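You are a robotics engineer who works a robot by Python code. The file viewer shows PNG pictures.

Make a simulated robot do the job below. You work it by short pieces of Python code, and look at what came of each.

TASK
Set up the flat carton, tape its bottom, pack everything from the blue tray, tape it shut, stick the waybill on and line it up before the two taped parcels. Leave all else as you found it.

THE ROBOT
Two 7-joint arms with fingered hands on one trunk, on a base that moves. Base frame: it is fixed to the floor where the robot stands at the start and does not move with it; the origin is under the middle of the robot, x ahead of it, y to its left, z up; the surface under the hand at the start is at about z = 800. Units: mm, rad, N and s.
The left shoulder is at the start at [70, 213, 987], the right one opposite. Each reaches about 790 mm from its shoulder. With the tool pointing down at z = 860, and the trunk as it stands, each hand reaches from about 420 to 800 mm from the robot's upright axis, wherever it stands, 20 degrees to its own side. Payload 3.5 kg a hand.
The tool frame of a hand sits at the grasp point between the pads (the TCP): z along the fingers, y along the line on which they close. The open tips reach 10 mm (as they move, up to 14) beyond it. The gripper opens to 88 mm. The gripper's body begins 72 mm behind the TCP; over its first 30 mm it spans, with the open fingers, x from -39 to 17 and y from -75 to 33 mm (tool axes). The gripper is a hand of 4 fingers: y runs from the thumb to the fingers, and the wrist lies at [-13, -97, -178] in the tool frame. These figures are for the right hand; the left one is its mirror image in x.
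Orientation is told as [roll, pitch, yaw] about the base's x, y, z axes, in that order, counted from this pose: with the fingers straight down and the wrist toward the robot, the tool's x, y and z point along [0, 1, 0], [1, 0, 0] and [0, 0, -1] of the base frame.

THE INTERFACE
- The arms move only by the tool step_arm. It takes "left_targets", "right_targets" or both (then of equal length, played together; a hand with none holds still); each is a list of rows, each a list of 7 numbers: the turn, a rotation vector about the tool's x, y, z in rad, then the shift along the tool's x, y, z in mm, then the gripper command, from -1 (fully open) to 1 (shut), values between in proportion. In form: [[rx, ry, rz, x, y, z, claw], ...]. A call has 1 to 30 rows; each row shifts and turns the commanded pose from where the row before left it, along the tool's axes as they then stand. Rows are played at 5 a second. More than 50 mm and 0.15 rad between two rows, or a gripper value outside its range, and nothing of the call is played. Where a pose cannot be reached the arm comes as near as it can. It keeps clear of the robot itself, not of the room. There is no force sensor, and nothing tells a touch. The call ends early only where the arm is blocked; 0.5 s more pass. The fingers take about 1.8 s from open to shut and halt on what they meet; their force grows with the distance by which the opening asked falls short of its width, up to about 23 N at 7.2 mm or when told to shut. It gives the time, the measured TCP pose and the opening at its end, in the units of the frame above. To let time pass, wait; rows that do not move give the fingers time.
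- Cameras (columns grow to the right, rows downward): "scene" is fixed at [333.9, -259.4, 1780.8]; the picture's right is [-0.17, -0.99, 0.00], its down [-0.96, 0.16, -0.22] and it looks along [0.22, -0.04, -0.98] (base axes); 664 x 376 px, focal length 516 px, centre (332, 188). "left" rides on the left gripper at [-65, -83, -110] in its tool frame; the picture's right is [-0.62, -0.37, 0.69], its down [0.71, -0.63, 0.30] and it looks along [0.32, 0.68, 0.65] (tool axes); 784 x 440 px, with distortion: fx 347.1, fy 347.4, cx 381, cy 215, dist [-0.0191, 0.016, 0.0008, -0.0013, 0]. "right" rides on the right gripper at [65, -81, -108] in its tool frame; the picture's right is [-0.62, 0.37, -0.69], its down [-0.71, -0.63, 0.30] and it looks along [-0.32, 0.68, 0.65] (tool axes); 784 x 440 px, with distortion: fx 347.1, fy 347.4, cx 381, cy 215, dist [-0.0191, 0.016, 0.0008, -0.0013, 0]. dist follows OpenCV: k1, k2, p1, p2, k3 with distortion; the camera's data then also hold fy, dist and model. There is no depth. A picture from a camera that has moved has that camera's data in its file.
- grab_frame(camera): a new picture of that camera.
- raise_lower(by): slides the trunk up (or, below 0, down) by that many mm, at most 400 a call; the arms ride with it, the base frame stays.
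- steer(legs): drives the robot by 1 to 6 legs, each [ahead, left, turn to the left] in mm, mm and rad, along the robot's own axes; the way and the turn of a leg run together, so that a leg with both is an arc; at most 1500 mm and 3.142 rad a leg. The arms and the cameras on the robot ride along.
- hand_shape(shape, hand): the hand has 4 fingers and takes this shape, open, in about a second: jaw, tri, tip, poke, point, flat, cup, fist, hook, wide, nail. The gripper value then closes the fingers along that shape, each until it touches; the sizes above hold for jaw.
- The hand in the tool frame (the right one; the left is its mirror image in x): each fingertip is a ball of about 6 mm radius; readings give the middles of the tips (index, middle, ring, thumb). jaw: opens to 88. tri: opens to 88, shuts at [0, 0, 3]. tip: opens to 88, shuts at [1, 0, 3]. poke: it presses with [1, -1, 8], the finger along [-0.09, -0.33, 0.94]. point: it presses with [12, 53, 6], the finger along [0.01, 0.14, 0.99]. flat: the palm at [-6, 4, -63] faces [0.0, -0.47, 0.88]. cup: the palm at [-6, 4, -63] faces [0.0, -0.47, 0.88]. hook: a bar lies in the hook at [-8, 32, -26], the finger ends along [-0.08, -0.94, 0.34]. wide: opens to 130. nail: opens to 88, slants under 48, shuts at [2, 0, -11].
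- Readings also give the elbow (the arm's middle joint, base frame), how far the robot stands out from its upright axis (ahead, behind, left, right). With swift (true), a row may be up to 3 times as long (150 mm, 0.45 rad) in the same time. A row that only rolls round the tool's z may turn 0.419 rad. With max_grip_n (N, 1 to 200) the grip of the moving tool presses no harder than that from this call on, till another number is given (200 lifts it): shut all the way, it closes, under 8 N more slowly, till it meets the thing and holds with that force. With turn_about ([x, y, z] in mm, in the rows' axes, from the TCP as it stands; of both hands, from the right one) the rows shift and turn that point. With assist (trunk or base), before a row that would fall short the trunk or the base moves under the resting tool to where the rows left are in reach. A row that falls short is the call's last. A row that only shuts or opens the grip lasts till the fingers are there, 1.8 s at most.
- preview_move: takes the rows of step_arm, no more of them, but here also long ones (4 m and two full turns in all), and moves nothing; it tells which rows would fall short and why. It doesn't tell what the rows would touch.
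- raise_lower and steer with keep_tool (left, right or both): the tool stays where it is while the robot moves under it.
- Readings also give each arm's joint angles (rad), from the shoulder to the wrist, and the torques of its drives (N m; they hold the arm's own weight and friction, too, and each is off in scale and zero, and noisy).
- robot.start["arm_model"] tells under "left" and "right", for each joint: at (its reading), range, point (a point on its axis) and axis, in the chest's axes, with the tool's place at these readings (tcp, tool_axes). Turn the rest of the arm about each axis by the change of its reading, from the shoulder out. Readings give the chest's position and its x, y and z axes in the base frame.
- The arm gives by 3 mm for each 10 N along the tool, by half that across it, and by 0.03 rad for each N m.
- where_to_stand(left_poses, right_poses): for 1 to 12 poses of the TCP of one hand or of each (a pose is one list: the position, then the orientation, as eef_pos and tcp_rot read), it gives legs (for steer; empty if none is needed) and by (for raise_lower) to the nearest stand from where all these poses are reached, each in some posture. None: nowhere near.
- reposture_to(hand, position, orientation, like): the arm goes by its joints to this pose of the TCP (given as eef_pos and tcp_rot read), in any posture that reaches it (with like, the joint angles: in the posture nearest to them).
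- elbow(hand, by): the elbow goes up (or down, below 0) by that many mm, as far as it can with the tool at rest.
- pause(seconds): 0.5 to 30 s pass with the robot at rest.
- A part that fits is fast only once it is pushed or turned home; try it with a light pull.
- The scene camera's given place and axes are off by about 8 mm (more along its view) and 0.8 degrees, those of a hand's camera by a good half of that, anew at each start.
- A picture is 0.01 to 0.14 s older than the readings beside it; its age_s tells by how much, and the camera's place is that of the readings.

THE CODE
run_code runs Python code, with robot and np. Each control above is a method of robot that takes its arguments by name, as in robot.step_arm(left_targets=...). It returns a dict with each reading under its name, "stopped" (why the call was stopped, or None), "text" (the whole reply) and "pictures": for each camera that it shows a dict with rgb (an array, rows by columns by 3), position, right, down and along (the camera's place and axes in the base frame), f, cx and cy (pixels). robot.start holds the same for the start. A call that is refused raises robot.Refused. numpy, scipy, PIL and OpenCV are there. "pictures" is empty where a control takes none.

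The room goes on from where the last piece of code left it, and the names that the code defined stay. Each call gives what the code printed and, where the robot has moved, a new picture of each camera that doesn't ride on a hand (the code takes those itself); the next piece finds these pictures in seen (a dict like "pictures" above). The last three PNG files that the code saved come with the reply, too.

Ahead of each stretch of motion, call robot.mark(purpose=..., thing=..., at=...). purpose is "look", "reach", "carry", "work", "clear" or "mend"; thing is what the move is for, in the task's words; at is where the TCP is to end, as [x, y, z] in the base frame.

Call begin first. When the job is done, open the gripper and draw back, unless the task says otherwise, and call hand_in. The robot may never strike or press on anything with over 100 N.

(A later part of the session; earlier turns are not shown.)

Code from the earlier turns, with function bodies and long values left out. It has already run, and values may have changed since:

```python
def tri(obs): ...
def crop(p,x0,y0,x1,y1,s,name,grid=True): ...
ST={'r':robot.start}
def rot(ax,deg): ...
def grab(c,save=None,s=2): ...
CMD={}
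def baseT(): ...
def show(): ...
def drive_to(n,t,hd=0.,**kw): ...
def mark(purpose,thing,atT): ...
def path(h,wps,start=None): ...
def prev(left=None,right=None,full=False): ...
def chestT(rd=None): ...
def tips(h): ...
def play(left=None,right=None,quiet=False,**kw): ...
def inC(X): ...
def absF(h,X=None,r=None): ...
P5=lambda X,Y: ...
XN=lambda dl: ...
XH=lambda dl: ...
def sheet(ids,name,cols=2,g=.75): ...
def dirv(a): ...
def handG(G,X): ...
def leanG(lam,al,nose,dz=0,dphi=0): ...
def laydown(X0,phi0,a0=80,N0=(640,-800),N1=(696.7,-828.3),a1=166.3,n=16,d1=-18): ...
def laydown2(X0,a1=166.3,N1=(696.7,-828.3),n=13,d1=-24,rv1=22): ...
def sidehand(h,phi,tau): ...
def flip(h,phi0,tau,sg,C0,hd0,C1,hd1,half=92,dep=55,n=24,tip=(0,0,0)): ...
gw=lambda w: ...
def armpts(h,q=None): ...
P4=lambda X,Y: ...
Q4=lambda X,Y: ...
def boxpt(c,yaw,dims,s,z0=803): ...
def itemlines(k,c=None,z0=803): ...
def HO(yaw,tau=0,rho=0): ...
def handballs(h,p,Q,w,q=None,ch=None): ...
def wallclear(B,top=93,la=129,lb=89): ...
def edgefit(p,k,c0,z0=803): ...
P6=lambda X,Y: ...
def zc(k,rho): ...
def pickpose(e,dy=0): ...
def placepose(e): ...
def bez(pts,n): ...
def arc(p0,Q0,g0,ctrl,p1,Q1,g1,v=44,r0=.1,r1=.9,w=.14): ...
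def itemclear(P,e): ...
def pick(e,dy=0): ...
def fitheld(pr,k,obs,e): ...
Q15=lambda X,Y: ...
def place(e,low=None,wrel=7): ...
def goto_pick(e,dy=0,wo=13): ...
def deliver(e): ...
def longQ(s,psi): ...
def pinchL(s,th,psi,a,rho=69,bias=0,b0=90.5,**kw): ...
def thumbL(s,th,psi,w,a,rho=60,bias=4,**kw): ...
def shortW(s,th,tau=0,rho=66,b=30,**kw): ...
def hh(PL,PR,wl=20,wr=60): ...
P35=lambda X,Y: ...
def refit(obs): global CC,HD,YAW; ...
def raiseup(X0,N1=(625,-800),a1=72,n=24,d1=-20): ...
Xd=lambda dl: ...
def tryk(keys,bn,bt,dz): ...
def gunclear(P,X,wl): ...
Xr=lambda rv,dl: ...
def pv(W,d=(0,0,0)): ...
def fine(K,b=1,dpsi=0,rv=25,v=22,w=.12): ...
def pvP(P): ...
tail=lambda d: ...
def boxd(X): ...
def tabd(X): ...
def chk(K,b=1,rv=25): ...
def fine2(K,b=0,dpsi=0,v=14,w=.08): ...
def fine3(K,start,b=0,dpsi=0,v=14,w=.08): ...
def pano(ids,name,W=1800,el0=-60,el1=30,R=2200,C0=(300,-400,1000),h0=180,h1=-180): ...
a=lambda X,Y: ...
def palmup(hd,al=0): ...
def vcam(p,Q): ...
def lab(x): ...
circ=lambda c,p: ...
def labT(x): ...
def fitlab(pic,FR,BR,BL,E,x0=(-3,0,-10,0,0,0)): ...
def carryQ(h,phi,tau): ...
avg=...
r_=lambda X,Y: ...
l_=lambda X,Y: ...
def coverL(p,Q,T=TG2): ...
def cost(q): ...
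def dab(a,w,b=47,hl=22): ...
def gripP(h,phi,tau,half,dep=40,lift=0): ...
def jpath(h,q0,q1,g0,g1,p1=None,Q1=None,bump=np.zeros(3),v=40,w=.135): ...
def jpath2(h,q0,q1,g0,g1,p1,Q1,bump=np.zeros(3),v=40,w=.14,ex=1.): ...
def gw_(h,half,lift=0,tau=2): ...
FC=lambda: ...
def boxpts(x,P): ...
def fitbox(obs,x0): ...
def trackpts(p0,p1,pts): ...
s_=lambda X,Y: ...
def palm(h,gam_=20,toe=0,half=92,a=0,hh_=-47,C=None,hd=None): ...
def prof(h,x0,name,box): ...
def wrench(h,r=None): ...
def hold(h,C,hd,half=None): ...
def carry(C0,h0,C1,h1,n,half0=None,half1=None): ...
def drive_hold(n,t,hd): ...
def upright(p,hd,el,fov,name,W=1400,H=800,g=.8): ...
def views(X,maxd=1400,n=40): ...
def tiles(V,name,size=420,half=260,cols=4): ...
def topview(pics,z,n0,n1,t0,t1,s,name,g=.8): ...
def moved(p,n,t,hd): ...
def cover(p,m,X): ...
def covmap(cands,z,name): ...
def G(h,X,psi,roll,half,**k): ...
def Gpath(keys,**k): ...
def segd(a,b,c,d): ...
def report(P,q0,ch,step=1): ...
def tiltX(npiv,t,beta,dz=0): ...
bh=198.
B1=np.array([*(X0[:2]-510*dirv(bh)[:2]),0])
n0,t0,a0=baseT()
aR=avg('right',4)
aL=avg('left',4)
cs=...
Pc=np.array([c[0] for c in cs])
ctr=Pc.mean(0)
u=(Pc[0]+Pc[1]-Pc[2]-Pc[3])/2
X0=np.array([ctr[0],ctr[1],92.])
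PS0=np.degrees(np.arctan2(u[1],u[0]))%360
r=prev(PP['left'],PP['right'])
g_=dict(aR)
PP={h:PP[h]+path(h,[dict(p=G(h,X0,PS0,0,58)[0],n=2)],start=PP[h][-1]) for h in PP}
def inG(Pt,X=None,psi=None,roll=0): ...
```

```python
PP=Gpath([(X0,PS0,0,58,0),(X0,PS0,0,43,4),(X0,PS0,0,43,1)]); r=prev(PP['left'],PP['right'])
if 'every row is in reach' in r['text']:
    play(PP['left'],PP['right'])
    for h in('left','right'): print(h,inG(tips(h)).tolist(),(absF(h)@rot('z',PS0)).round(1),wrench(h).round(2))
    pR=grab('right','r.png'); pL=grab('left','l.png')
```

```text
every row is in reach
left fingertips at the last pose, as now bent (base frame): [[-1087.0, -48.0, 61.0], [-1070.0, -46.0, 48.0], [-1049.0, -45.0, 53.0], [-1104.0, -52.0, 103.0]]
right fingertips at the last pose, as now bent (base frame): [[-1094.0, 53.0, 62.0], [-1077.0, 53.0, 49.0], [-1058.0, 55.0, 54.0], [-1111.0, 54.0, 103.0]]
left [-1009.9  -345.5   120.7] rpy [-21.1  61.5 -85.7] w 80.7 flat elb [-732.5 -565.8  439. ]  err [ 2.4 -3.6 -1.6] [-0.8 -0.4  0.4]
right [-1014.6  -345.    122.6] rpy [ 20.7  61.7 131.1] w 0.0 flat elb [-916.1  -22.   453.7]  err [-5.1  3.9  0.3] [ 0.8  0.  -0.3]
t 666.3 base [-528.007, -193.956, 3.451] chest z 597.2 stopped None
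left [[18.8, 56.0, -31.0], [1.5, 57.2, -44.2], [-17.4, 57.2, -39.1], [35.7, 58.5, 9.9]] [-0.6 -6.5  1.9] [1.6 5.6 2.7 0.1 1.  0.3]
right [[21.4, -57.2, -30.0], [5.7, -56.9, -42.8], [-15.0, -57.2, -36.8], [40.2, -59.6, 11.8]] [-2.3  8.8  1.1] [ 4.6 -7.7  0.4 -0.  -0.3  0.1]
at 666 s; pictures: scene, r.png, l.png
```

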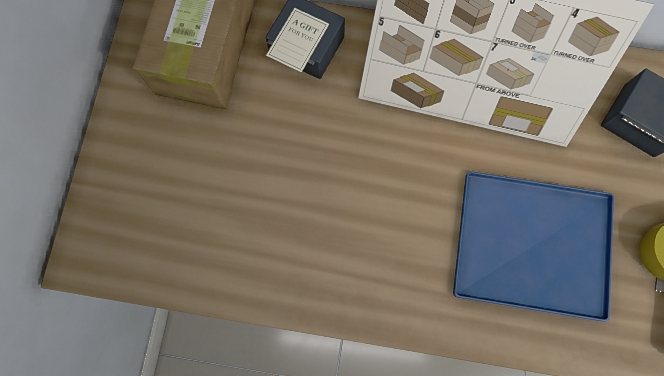

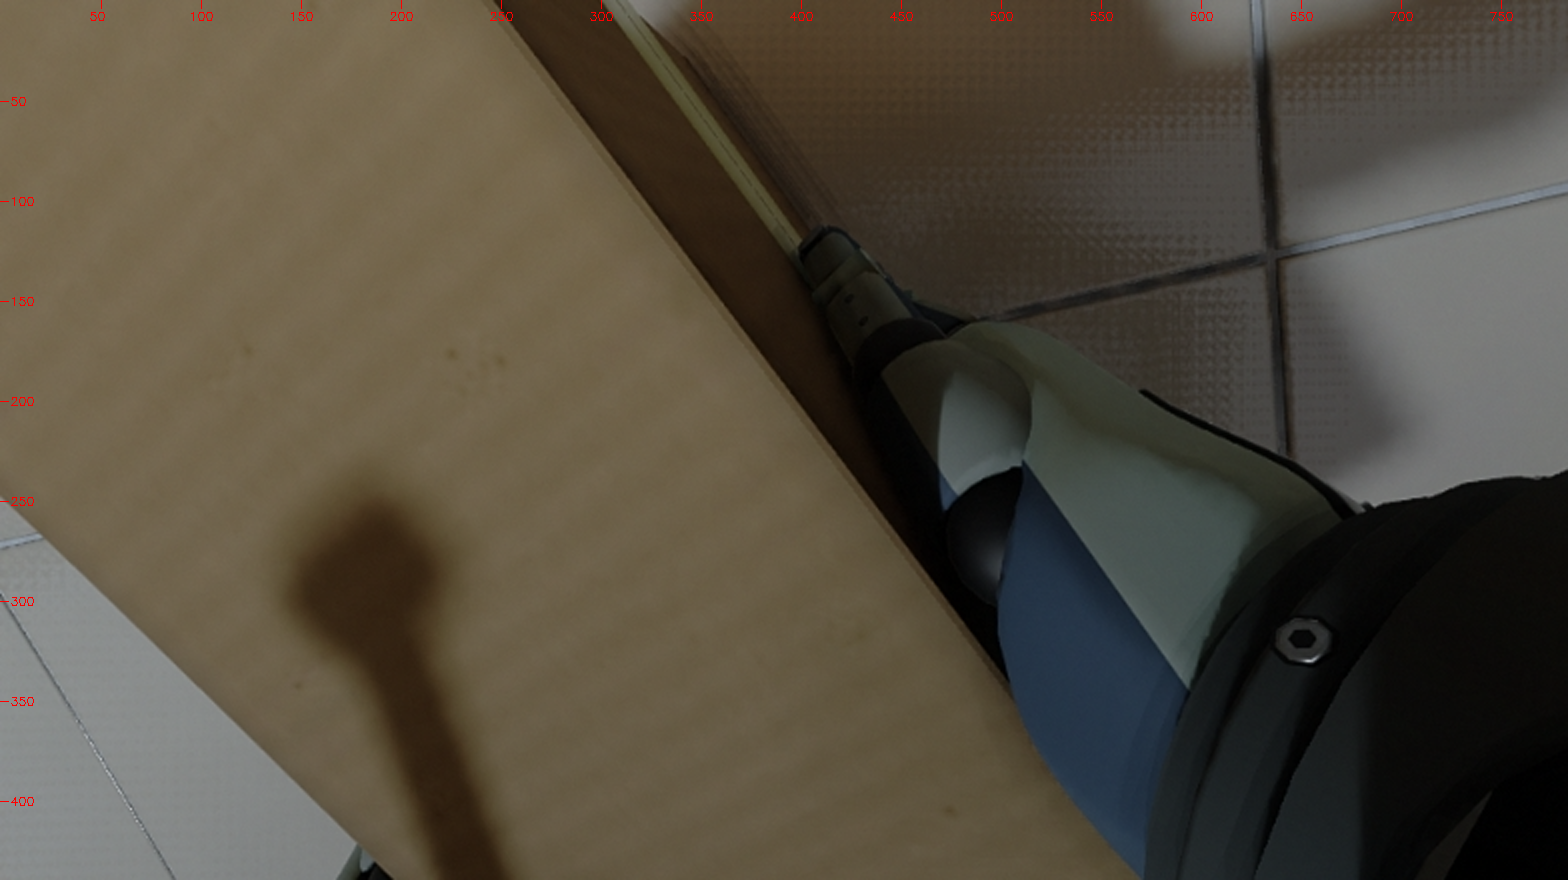

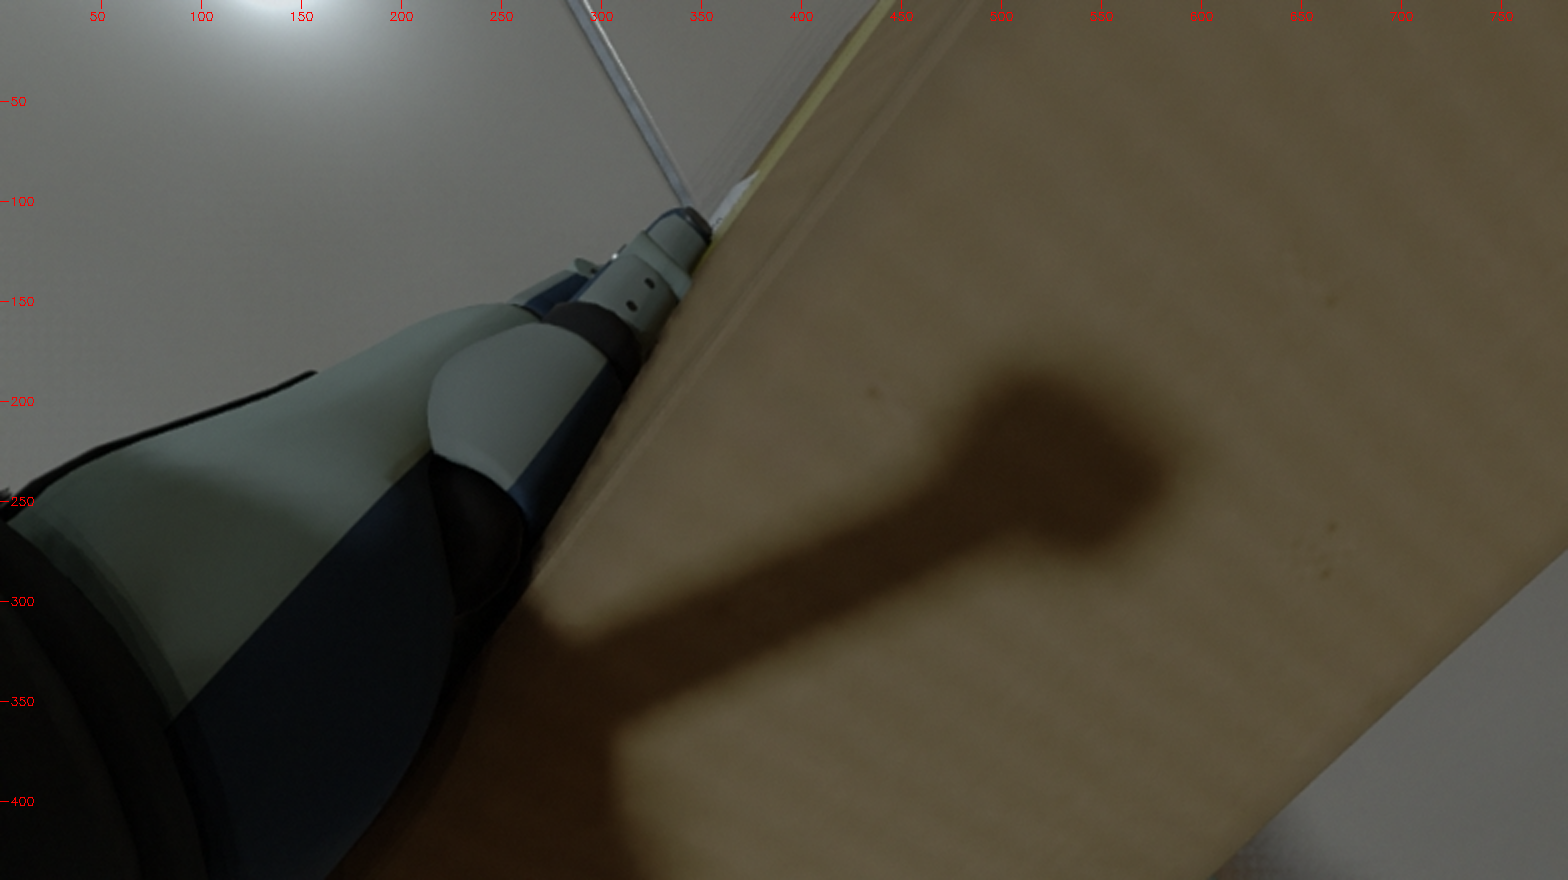

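```python
HG=35; aR0=avg('right',3); aL0=avg('left',3)
PP=Gpath([(X0,PS0,0,43,0),(X0,PS0,0,HG,2),(X0,PS0,0,HG,1),(X0+[0,0,30],PS0,0,HG,4)]); r=prev(PP['left'],PP['right'])
if 'every row is in reach' in r['text']:
    play(PP['left'],PP['right'])
    for h in('left','right'): print(h,inG(tips(h),X0+[0,0,30]).tolist(),(absF(h)@rot('z',PS0)).round(1),wrench(h).round(2))
    aR1=avg('right',3); aL1=avg('left',3); crop(aR1,0,0,784,440,2,'r.png'); crop(aL1,0,0,784,440,2,'l.png')
    TR=[(226,177),(249,181),(123,175)]; TL=[(436,196),(664,275),(665,150)]
    print(trackpts(aR0,aR1,TR),trackpts(aL0,aL1,TL))
```

```text
every row is in reach
left fingertips at the last pose, as now bent (base frame): [[-1087.0, -41.0, 91.0], [-1070.0, -40.0, 78.0], [-1051.0, -39.0, 83.0], [-1104.0, -44.0, 132.0]]
right fingertips at the last pose, as now bent (base frame): [[-1092.0, 45.0, 92.0], [-1076.0, 46.0, 79.0], [-1056.0, 48.0, 84.0], [-1111.0, 46.0, 133.0]]
left [-1011.2  -345.5   147.3] rpy [-20.5  61.2 -84.6] w 0.0 flat elb [-729.9 -576.9  448.5]  err [  4.3 -11.   -5. ] [-1.  -0.8  0.9]
right [-1014.6  -345.    149.6] rpy [ 19.7  61.3 129.6] w 80.6 flat elb [-925.7  -10.8  469.8]  err [-8.2 11.2 -2.7] [ 1.4 -0.2 -0.9]
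t 668.2 base [-528.007, -193.956, 3.451] chest z 598.0 stopped None
left [[19.1, 55.2, -34.0], [2.3, 55.8, -45.9], [-16.4, 55.1, -42.0], [37.7, 57.0, 7.8]] [ -0.7 -16.4   6.1] [-7.3 15.   5.   0.1 -0.1 -0.4]
right [[21.8, -58.6, -32.0], [4.7, -57.6, -45.4], [-14.2, -58.5, -39.6], [38.5, -59.2, 9.7]] [-5.7 20.6  9.9] [ 20.3 -10.8  12.8  -1.2   1.9  -1.1]
[(np.int64(-1), np.int64(-7), 0.95), (np.int64(-1), np.int64(-7), 0.95), (np.int64(0), np.int64(-6), 0.92)] [(np.int64(2), np.int64(-9), 0.94), (np.int64(4), np.int64(-2), 0.9), (np.int64(4), np.int64(-5), 0.93)]
at 668 s; pictures: scene, r.png, l.png
```

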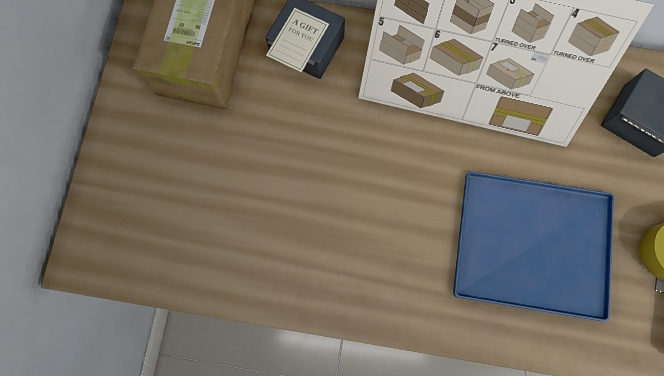

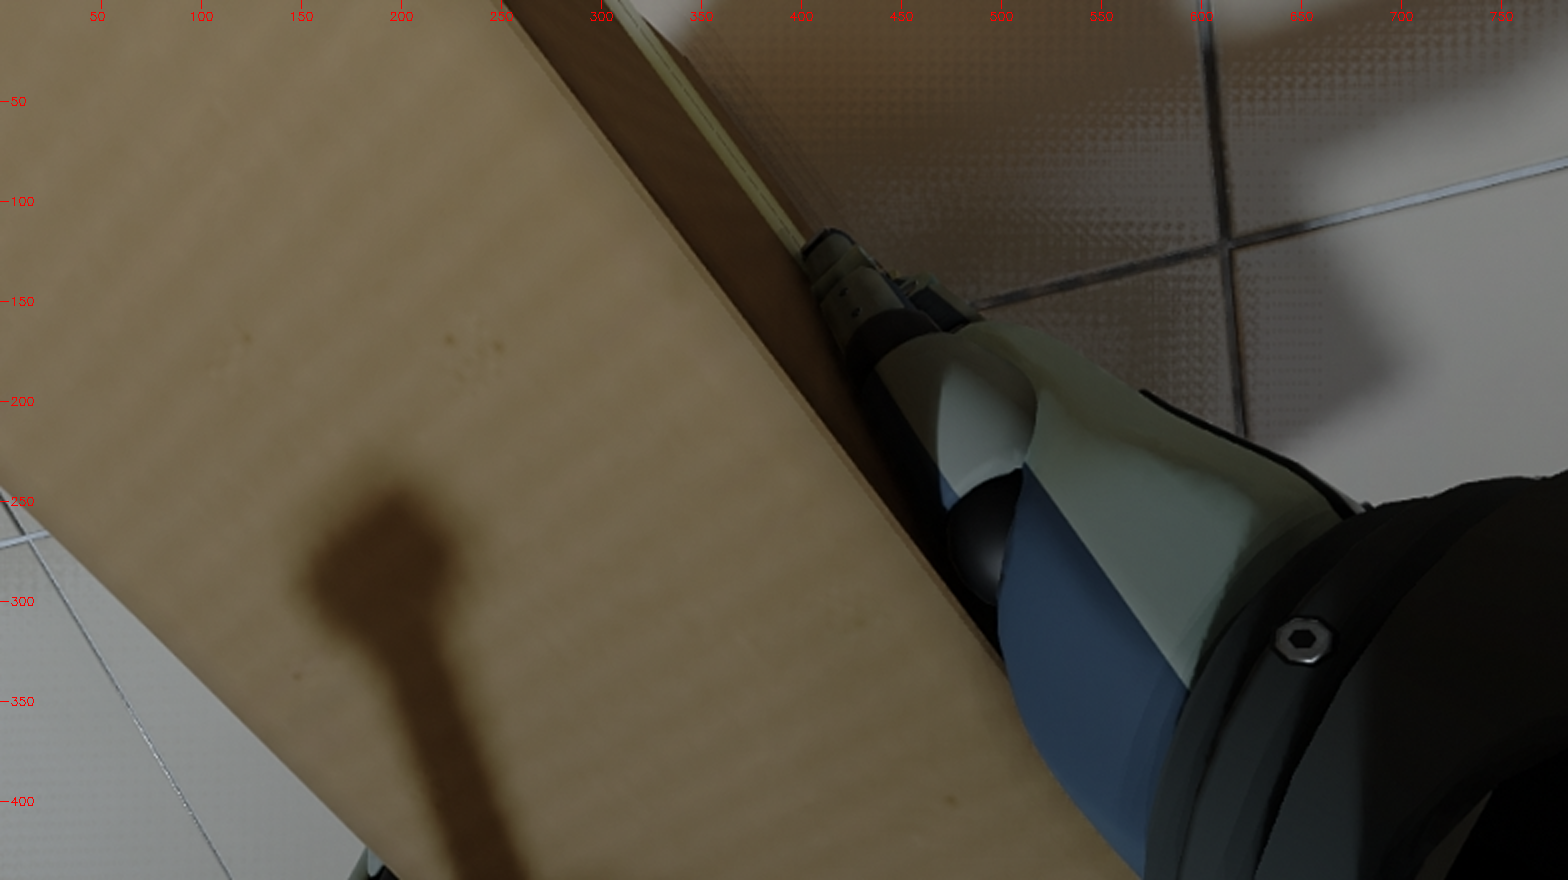

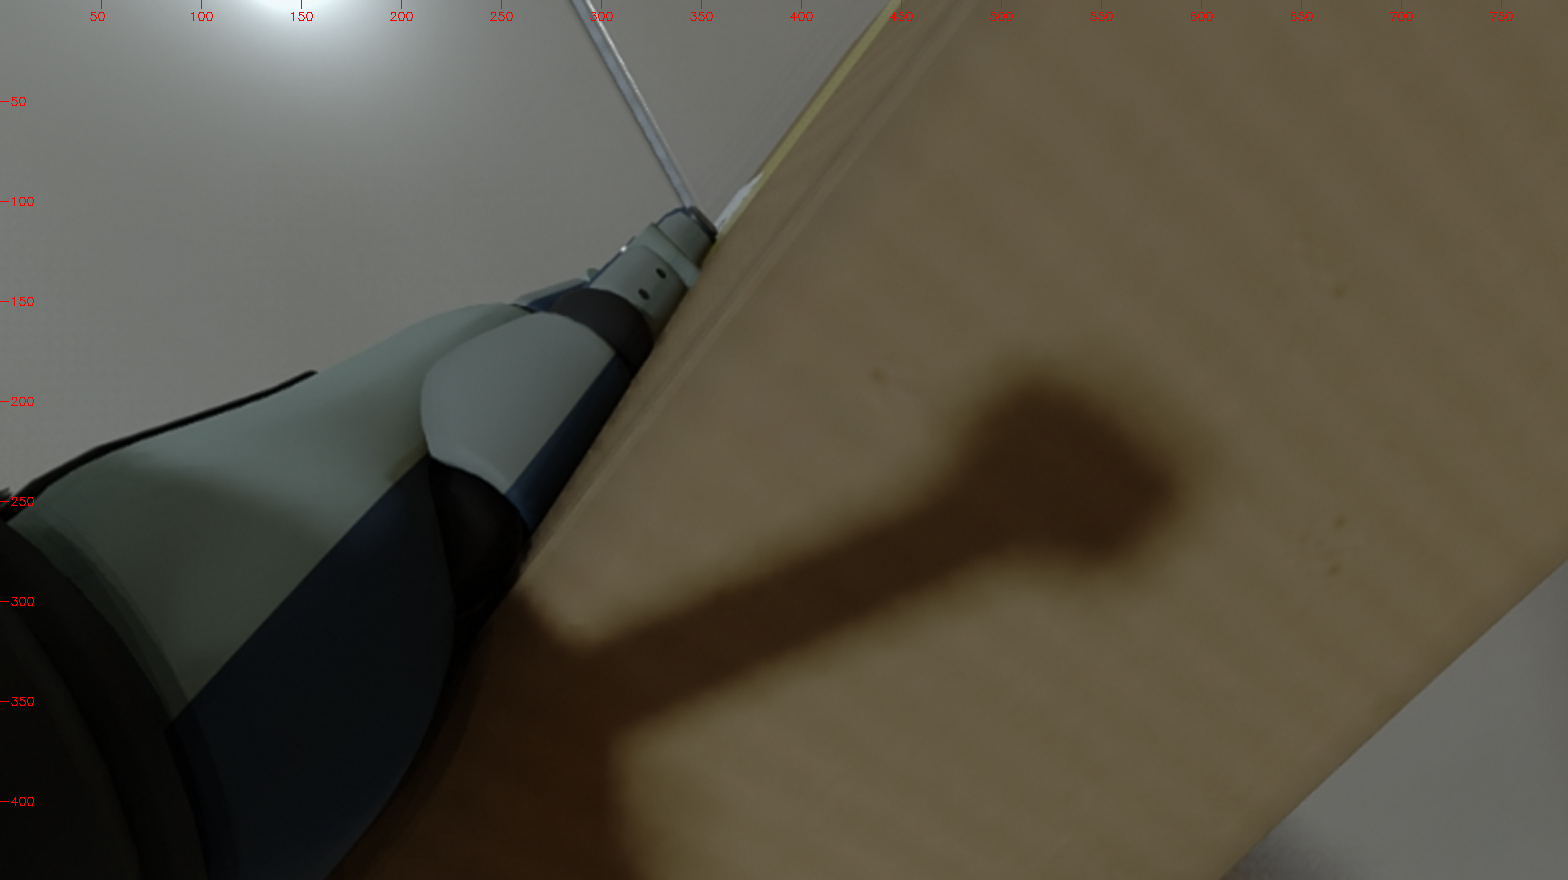

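```python
n0,t0,a0=baseT(); bh=np.degrees(a0); B1=np.array([n0,t0,0]); X1=B1+490*dirv(bh)+[0,0,490]; PS1=bh-82
Xa=X0+[0,0,30]; Xb=X0+[0,0,100]
KEY=[(Xa,PS0,0,HG,0),(Xb,PS0-4,-6,HG,4),(X1,PS1,-90,HG,22)]
PP=Gpath(KEY); r=prev(PP['left'],PP['right'],full=True)
qn={h:np.array(ST['r'][h+'_joint angles']) for h in('left','right')}; print(qn)
q1=report(PP,qn,chestT(),step=3)
cor=np.array([[a,b,c] for a in(-132,132) for b in(-52,52) for c in(-92,92)],float)
for s in np.linspace(0,1,6):
    X=Xb+(X1-Xb)*s; R_=rot('z',PS0-4+(PS1-PS0+4)*s)@rot('x',6+84*s); Cn=X+cor@R_.T; print(round(s,1),'min n',Cn[:,0].min().round(),'max z',Cn[:,2].max().round())
```

```text
every row is in reach
left fingertips at the last pose, as now bent (base frame): [[-1086.0, 16.0, 532.0], [-1096.0, -2.0, 532.0], [-1089.0, -21.0, 532.0], [-1046.0, 39.0, 533.0]]
right fingertips at the last pose, as now bent (base frame): [[-1086.0, 17.0, 447.0], [-1097.0, -2.0, 448.0], [-1090.0, -20.0, 447.0], [-1047.0, 38.0, 445.0]]
{'left': array([1. , 0.4, 1.6, 1.3, 0.8, 0.2, 0.7]), 'right': array([1.1, 0.4, 1.5, 1.2, 0.8, 0. , 0.6])}
left err 0.0 margin 0.16 (21, 2)
right err 0.0 margin 0.38 (16, 4)
0 Lelb [-739. -574.  459.] Lwr [-935. -424.  333.] Relb [-925.   -5.  472.] Rwr [-1014.  -228.   327.] forearms 211 [1.1 0.4 1.6 1.3 0.8 0.2 0.7] [1.1 0.4 1.5 1.3 0.8 0.  0.6]
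3 Lelb [-757. -576.  492.] Lwr [-945. -413.  393.] Relb [-929.   25.  487.] Rwr [-1012.  -214.   371.] forearms 211 [1.2 0.4 1.6 1.4 1.  0.3 0.8] [1.1 0.5 1.6 1.4 0.8 0.1 0.7]
6 Lelb [-796. -545.  574.] Lwr [-962. -383.  446.] Relb [-912.   75.  475.] Rwr [-988. -183.  383.] forearms 211 [1.5 0.2 1.3 1.4 1.1 0.1 0.9] [1.  0.7 1.7 1.7 0.6 0.1 0.9]
9 Lelb [-810. -496.  649.] Lwr [-965. -348.  491.] Relb [-888.  111.  461.] Rwr [-953. -164.  389.] forearms 211 [ 1.8  0.   1.1  1.5  1.  -0.1  1. ] [0.9 0.8 1.8 1.9 0.4 0.3 0.9]
12 Lelb [-805. -454.  698.] Lwr [-953. -314.  528.] Relb [-864.  129.  440.] Rwr [-911. -159.  391.] forearms 211 [ 2.  -0.1  1.   1.5  1.1 -0.2  0.9] [0.7 0.8 1.8 2.  0.  0.4 0.9]
15 Lelb [-791. -423.  736.] Lwr [-927. -287.  555.] Relb [-837.  118.  403.] Rwr [-869. -171.  389.] forearms 211 [ 2.1 -0.2  1.   1.6  1.1 -0.1  0.9] [ 0.6  0.7  1.8  2.1 -0.4  0.5  0.6]
18 Lelb [-770. -402.  768.] Lwr [-892. -273.  575.] Relb [-806.   75.  358.] Rwr [-833. -198.  387.] forearms 211 [ 2.3 -0.2  1.   1.8  1.1 -0.   0.8] [ 0.4  0.6  1.8  2.1 -0.9  0.5  0.2]
21 Lelb [-746. -391.  796.] Lwr [-852. -273.  588.] Relb [-760.   18.  322.] Rwr [-810. -237.  384.] forearms 211 [ 2.4 -0.2  1.   2.   1.1  0.1  0.8] [ 0.3  0.3  1.9  2.  -1.   0.2 -0.1]
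24 Lelb [-724. -388.  818.] Lwr [-815. -289.  595.] Relb [-712.  -43.  308.] Rwr [-803. -283.  384.] forearms 211 [ 2.5 -0.2  1.   2.2  1.2  0.4  0.8] [ 0.2  0.1  2.   1.9 -1.  -0.1 -0.3]
25 Lelb [-719. -390.  823.] Lwr [-805. -298.  596.] Relb [-706.  -62.  309.] Rwr [-805. -298.  384.] forearms 211 [ 2.5 -0.2  1.   2.2  1.2  0.4  0.8] [ 0.2 -0.   2.1  1.9 -1.  -0.2 -0.3]
0.0 min n -1156.0 max z 289.0
0.2 min n -1143.0 max z 357.0
0.4 min n -1157.0 max z 415.0
0.6 min n -1169.0 max z 465.0
0.8 min n -1163.0 max z 507.0
1.0 min n -1135.0 max z 542.0
at 668 s; pictures: scene
```

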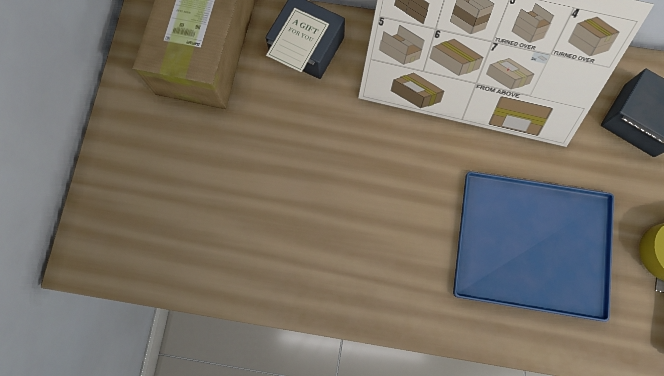

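```python
mark('mend','the carton, lifted from the floor and turned upright',PP['right'][-1][0])
ok=play(PP['left'][:15],PP['right'][:15])
aR2=avg('right',2); aL2=avg('left',2); TR=[(225,170),(248,174),(123,169)]; TL=[(438,188),(668,273),(669,145)]
print(trackpts(aR1,aR2,TR),trackpts(aL1,aL2,TL),[absF(h).round(1) for h in('left','right')]); crop(aR2,0,0,784,440,2,'r.png'); crop(aL2,0,0,784,440,2,'l.png')
```

```text
left [-996.3 -325.7  358.2] rpy [  -7.3   14.5 -121.1] w 80.8 flat elb [-797.9 -446.4  714.8]  err [-5.6 -9.   5.7] [-0.6  0.8  1. ]
right [-995.4 -325.2  356.3] rpy [ 162.4   69.  -136.8] w 80.6 flat elb [-843.8  132.2  420.9]  err [  1.4   6.  -13.7] [ 1.8 -1.6 -0.4]
t 671.7 base [-528.007, -193.956, 3.451] chest z 599.5 stopped None
[(np.int64(7), np.int64(-1), 0.69), (np.int64(6), np.int64(-1), 0.69), (np.int64(4), np.int64(-2), 0.91)] [(np.int64(-9), np.int64(8), 0.93), (np.int64(-16), np.int64(6), 0.71), (np.int64(-15), np.int64(11), 0.92)] [array([  6.1,  16.2, -10.9]), array([ -3.1, -16.3,  25.6])]
at 672 s; pictures: scene, r.png, l.png
```

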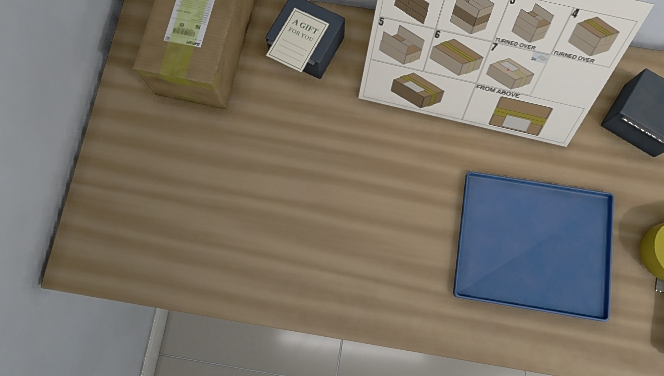

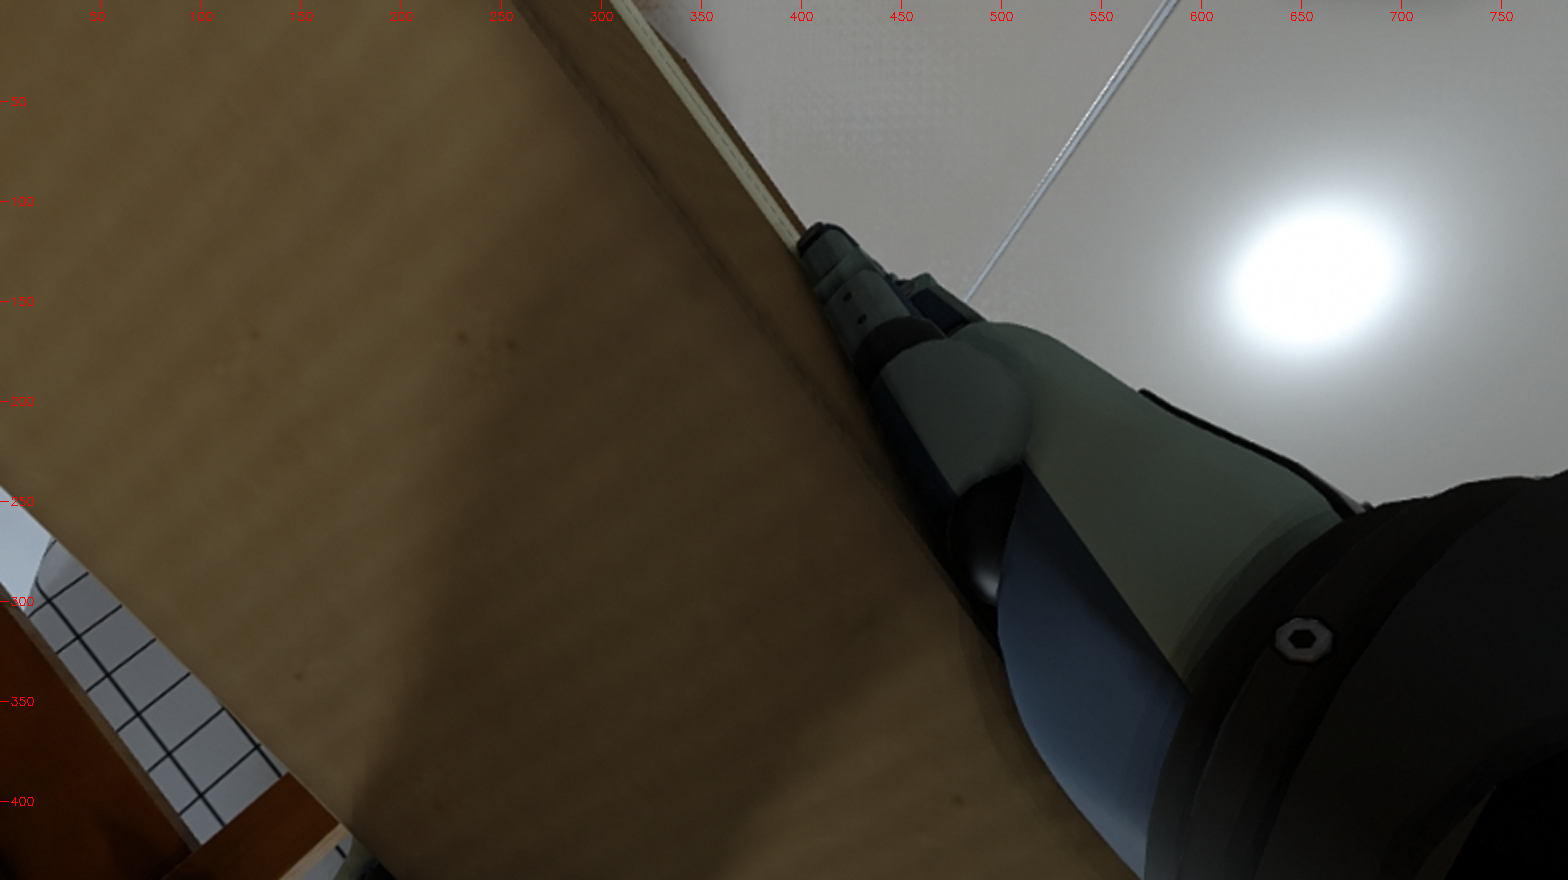

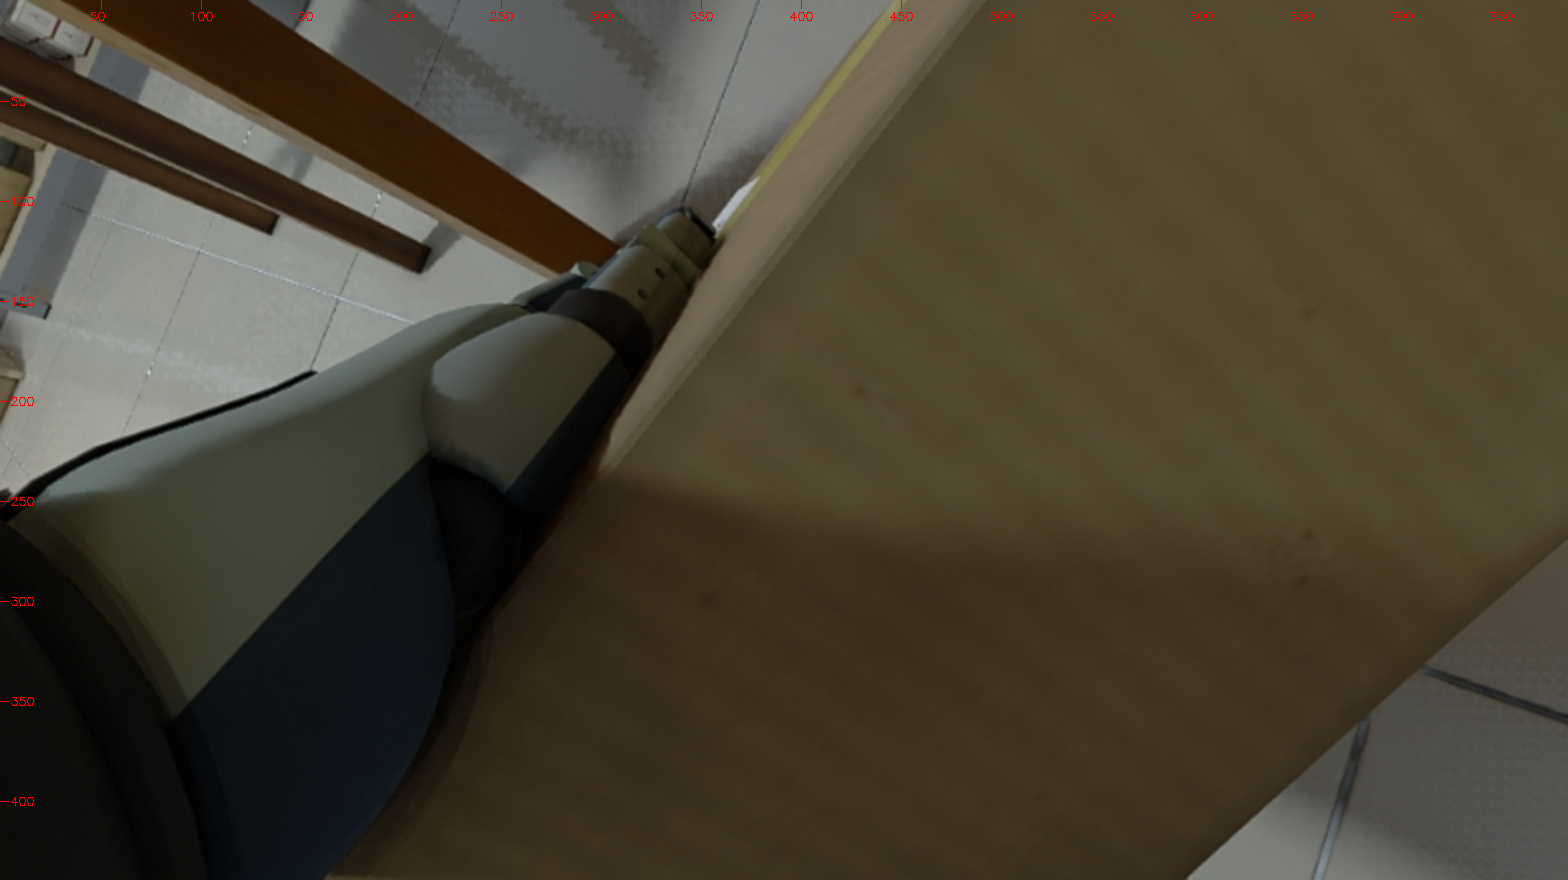

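```python
r=prev(PP['left'][15:],PP['right'][15:])
if 'every row is in reach' in r['text']:
    ok=play(PP['left'][15:],PP['right'][15:])
    aR3=avg('right',2); aL3=avg('left',2); TR=[(232,169),(254,173),(127,167)]; TL=[(429,196),(652,279),(654,156)]
    print(trackpts(aR2,aR3,TR),trackpts(aL2,aL3,TL),[absF(h).round(1) for h in('left','right')]); crop(aR3,0,0,784,440,2,'r.png'); crop(aL3,0,0,784,440,2,'l.png')
    for h in('left','right'): print(h,inG(tips(h),X1,PS1,-90).tolist(),ST['r'][h+'_joint angles'],wrench(h).round(1))
    print(ST['r']['stands out'])
```

```text
every row is in reach
left fingertips at the last pose, as now bent (base frame): [[-1086.0, 16.0, 532.0], [-1096.0, -2.0, 532.0], [-1089.0, -21.0, 533.0], [-1046.0, 38.0, 534.0]]
right fingertips at the last pose, as now bent (base frame): [[-1085.0, 17.0, 448.0], [-1097.0, -2.0, 449.0], [-1090.0, -20.0, 448.0], [-1047.0, 40.0, 445.0]]
left [-968.7 -331.1  490.9] rpy [  -0.9  -27.4 -163.8] w 0.0 flat elb [-718.3 -401.7  822.5]  err [-1.6 -0.4 12.7] [0.4 1.6 0. ]
right [-968.6 -330.7  488.9] rpy [-179.6   28.  -163.9] w 0.0 flat elb [-736.   -54.1  316. ]  err [ -1.5  -0.  -12.9] [ 0.2 -2.   0.1]
t 674.5 base [-528.007, -193.956, 3.451] chest z 598.3 stopped None
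[(np.int64(1), np.int64(1), 0.76), (np.int64(0), np.int64(0), 0.77), (np.int64(2), np.int64(1), 0.88)] [(np.int64(-4), np.int64(-2), 0.92), (np.int64(-2), np.int64(-2), 0.82), (np.int64(-4), np.int64(-3), 0.9)] [array([ -0.1,  -1.9, -25.3]), array([ 7.3,  3.4, 46.8])]
left [[17.8, 57.0, -29.7], [1.2, 57.3, -43.7], [-17.5, 57.3, -38.2], [34.6, 59.6, 10.3]] [2.524, -0.168, 1.042, 2.238, 1.244, 0.466, 0.799] [ -1.8  -2.6 -23.1   0.1  -0.9  -0.3]
right [[20.5, -57.7, -30.2], [3.3, -57.6, -42.4], [-16.0, -56.6, -37.7], [37.1, -59.3, 12.1]] [0.267, 0.03, 1.922, 1.817, -1.225, -0.093, -0.206] [ 6.1  6.7 45.7  0.6  0.9  0.9]
[543.0, 265.0, 274.0, 275.0]
at 674 s; pictures: scene, r.png, l.png
```

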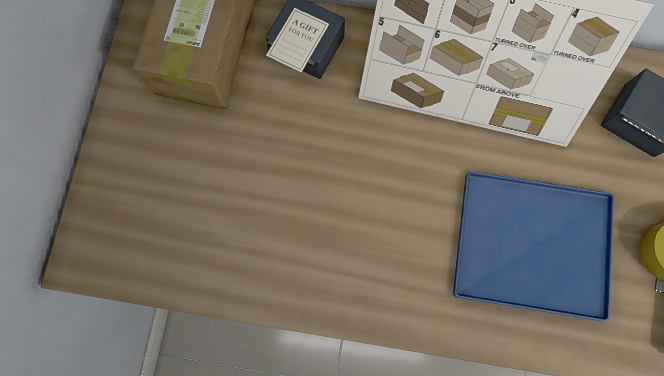

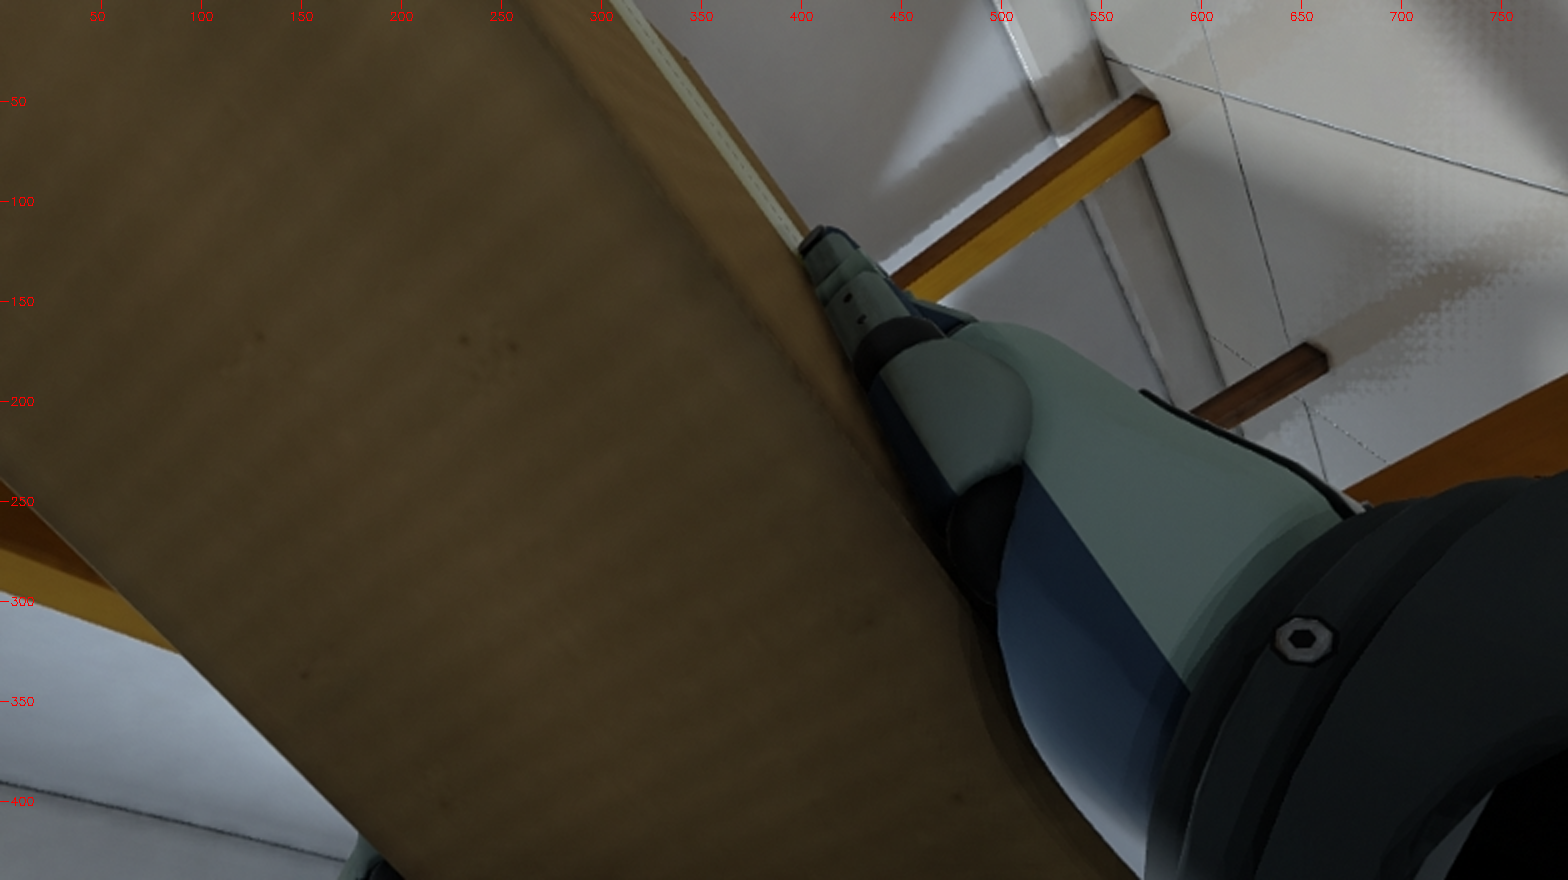

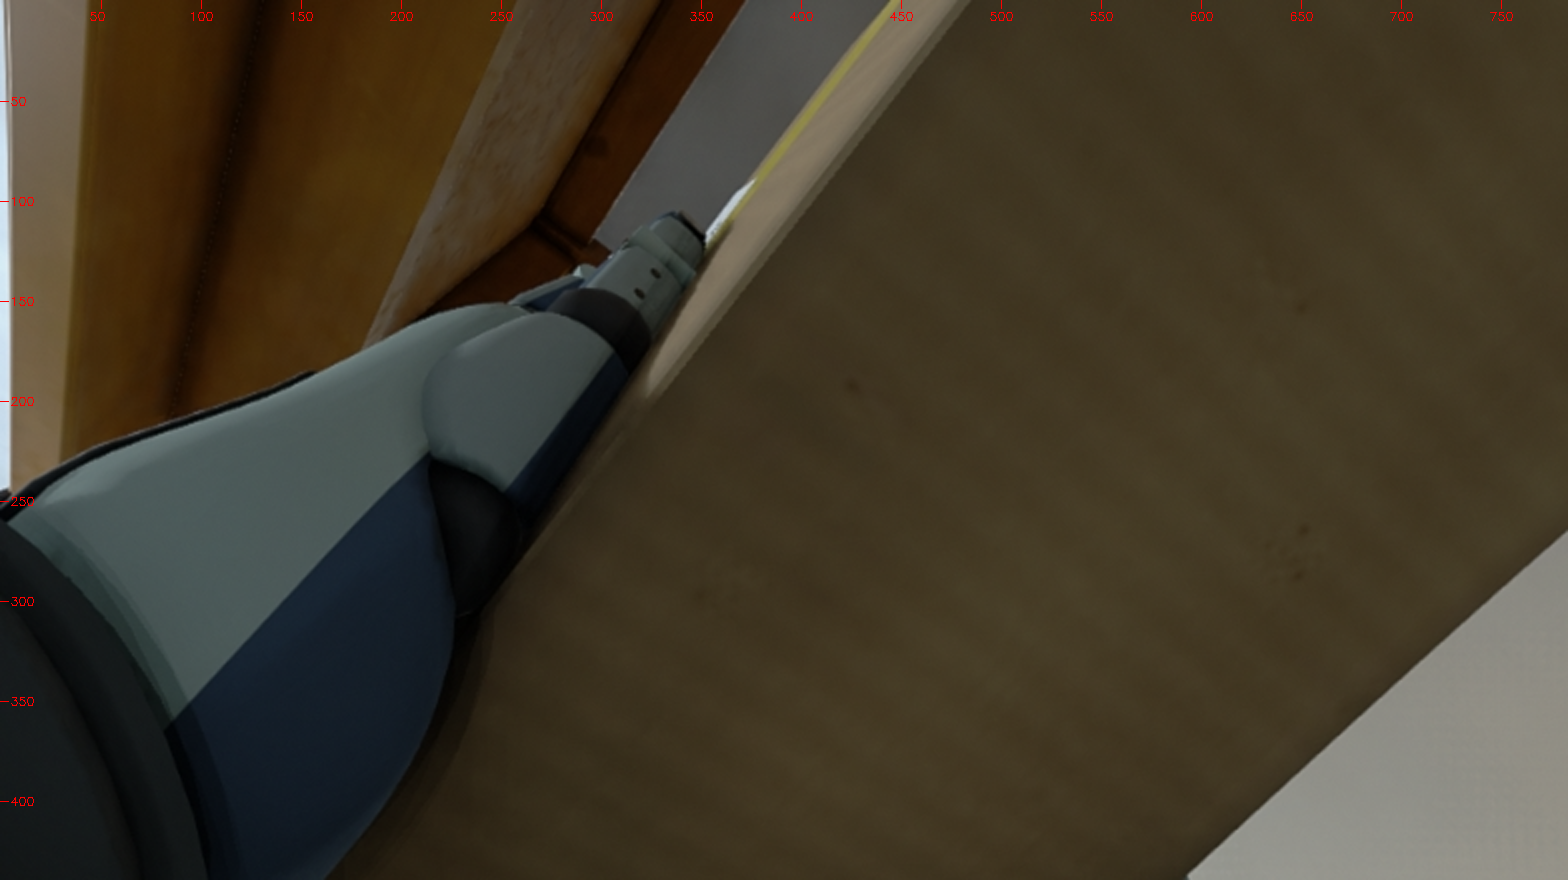

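```python
def legs_to(wps):
    n0,t0,a0=baseT(); L_=[]
    for n,t,hd in wps:
        d=rot('z',-np.degrees(a0))[:2,:2]@np.array([n-n0,t-t0]); th=(np.radians(hd)-a0+np.pi)%(2*np.pi)-np.pi
        if abs(th)>1e-4: d=np.linalg.solve(np.array([[np.sin(th),-(1-np.cos(th))],[1-np.cos(th),np.sin(th)]])/th,d)
        L_.append([float(d[0]),float(d[1]),float(th)]); n0,t0,a0=n,t,np.radians(hd)
    return L_
def ride(fn):
    global X1,PS1
    n0,t0,a0=baseT(); z0=ST['r']['chest position'][2]; T0=ST['r']['time']; r=fn(); ST['r']=r
    n1,t1,a1=baseT(); Dm=rot('z',np.degrees(a1-a0)); dz=r['chest position'][2]-z0
    mv_=lambda p:np.array([n1,t1,dz])+Dm@(p-[n0,t0,0])
    for h in('left','right'): CMD[h]=(mv_(CMD[h][0]),Dm@CMD[h][1])
    X1=mv_(X1); PS1+=np.degrees(a1-a0)
    print('took',round(r['time']-T0,1),r['stopped'],[l for l in r['text'].split('\n') if l.split(':')[0] not in robot.start][:4]); show(); print([absF(h).round(1) for h in('left','right')],X1,PS1); return r
def look2():
    global aR3,aL3,TR,TL
    a,b=avg('right',2),avg('left',2); tr,tl=trackpts(aR3,a,TR),trackpts(aL3,b,TL); print([tuple(map(float,x)) for x in tr],[tuple(map(float,x)) for x in tl]); crop(a,0,0,784,440,2,'r.png'); crop(b,0,0,784,440,2,'l.png'); return a,b
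TR=[(233,170),(255,173),(129,168)]; TL=[(425,193),(650,277),(650,153)]
mark('carry','the carton to the taped parcels',[619,-1058,890])
L_=legs_to([(-400,-240,215),(-350,-470,255)]); print(L_)
r=ride(lambda:robot.steer(legs=L_)); a_,b_=look2()
```

```text
[[-94.6129528155273, 98.46382008262565, 0.30162360343248995], [163.01655004641532, 176.44156090028437, 0.6981317007977319]]
took 3.8 None []
left [-478.9 -919.6  490.4] rpy [  -0.9  -27.2 -107.2] w 0.0 flat elb [-280.6 -745.8  825.4]  err [-1.7 -6.8 11.8] [-0.9  1.1  0.1]
right [-477.7 -918.4  488.6] rpy [-179.5   27.7 -107.3] w 80.3 flat elb [-580.  -571.6  318.5]  err [ -0.4  -5.6 -13.6] [ 1.5 -0.9  0.1]
t 678.3 base [-349.831, -470.943, -1.844] chest z 598.7 stopped None
[array([  0.7,  -3.1, -26.6]), array([ 0.8,  7.4, 47.2])] [-482.1 -942.7  490.4] -187.66291199998022
[(0.0, 0.0, 0.89), (0.0, 1.0, 0.88), (1.0, 0.0, 0.85)] [(-2.0, 2.0, 0.89), (-4.0, 1.0, 0.85), (-4.0, 3.0, 0.87)]
at 678 s; pictures: scene, r.png, l.png
```

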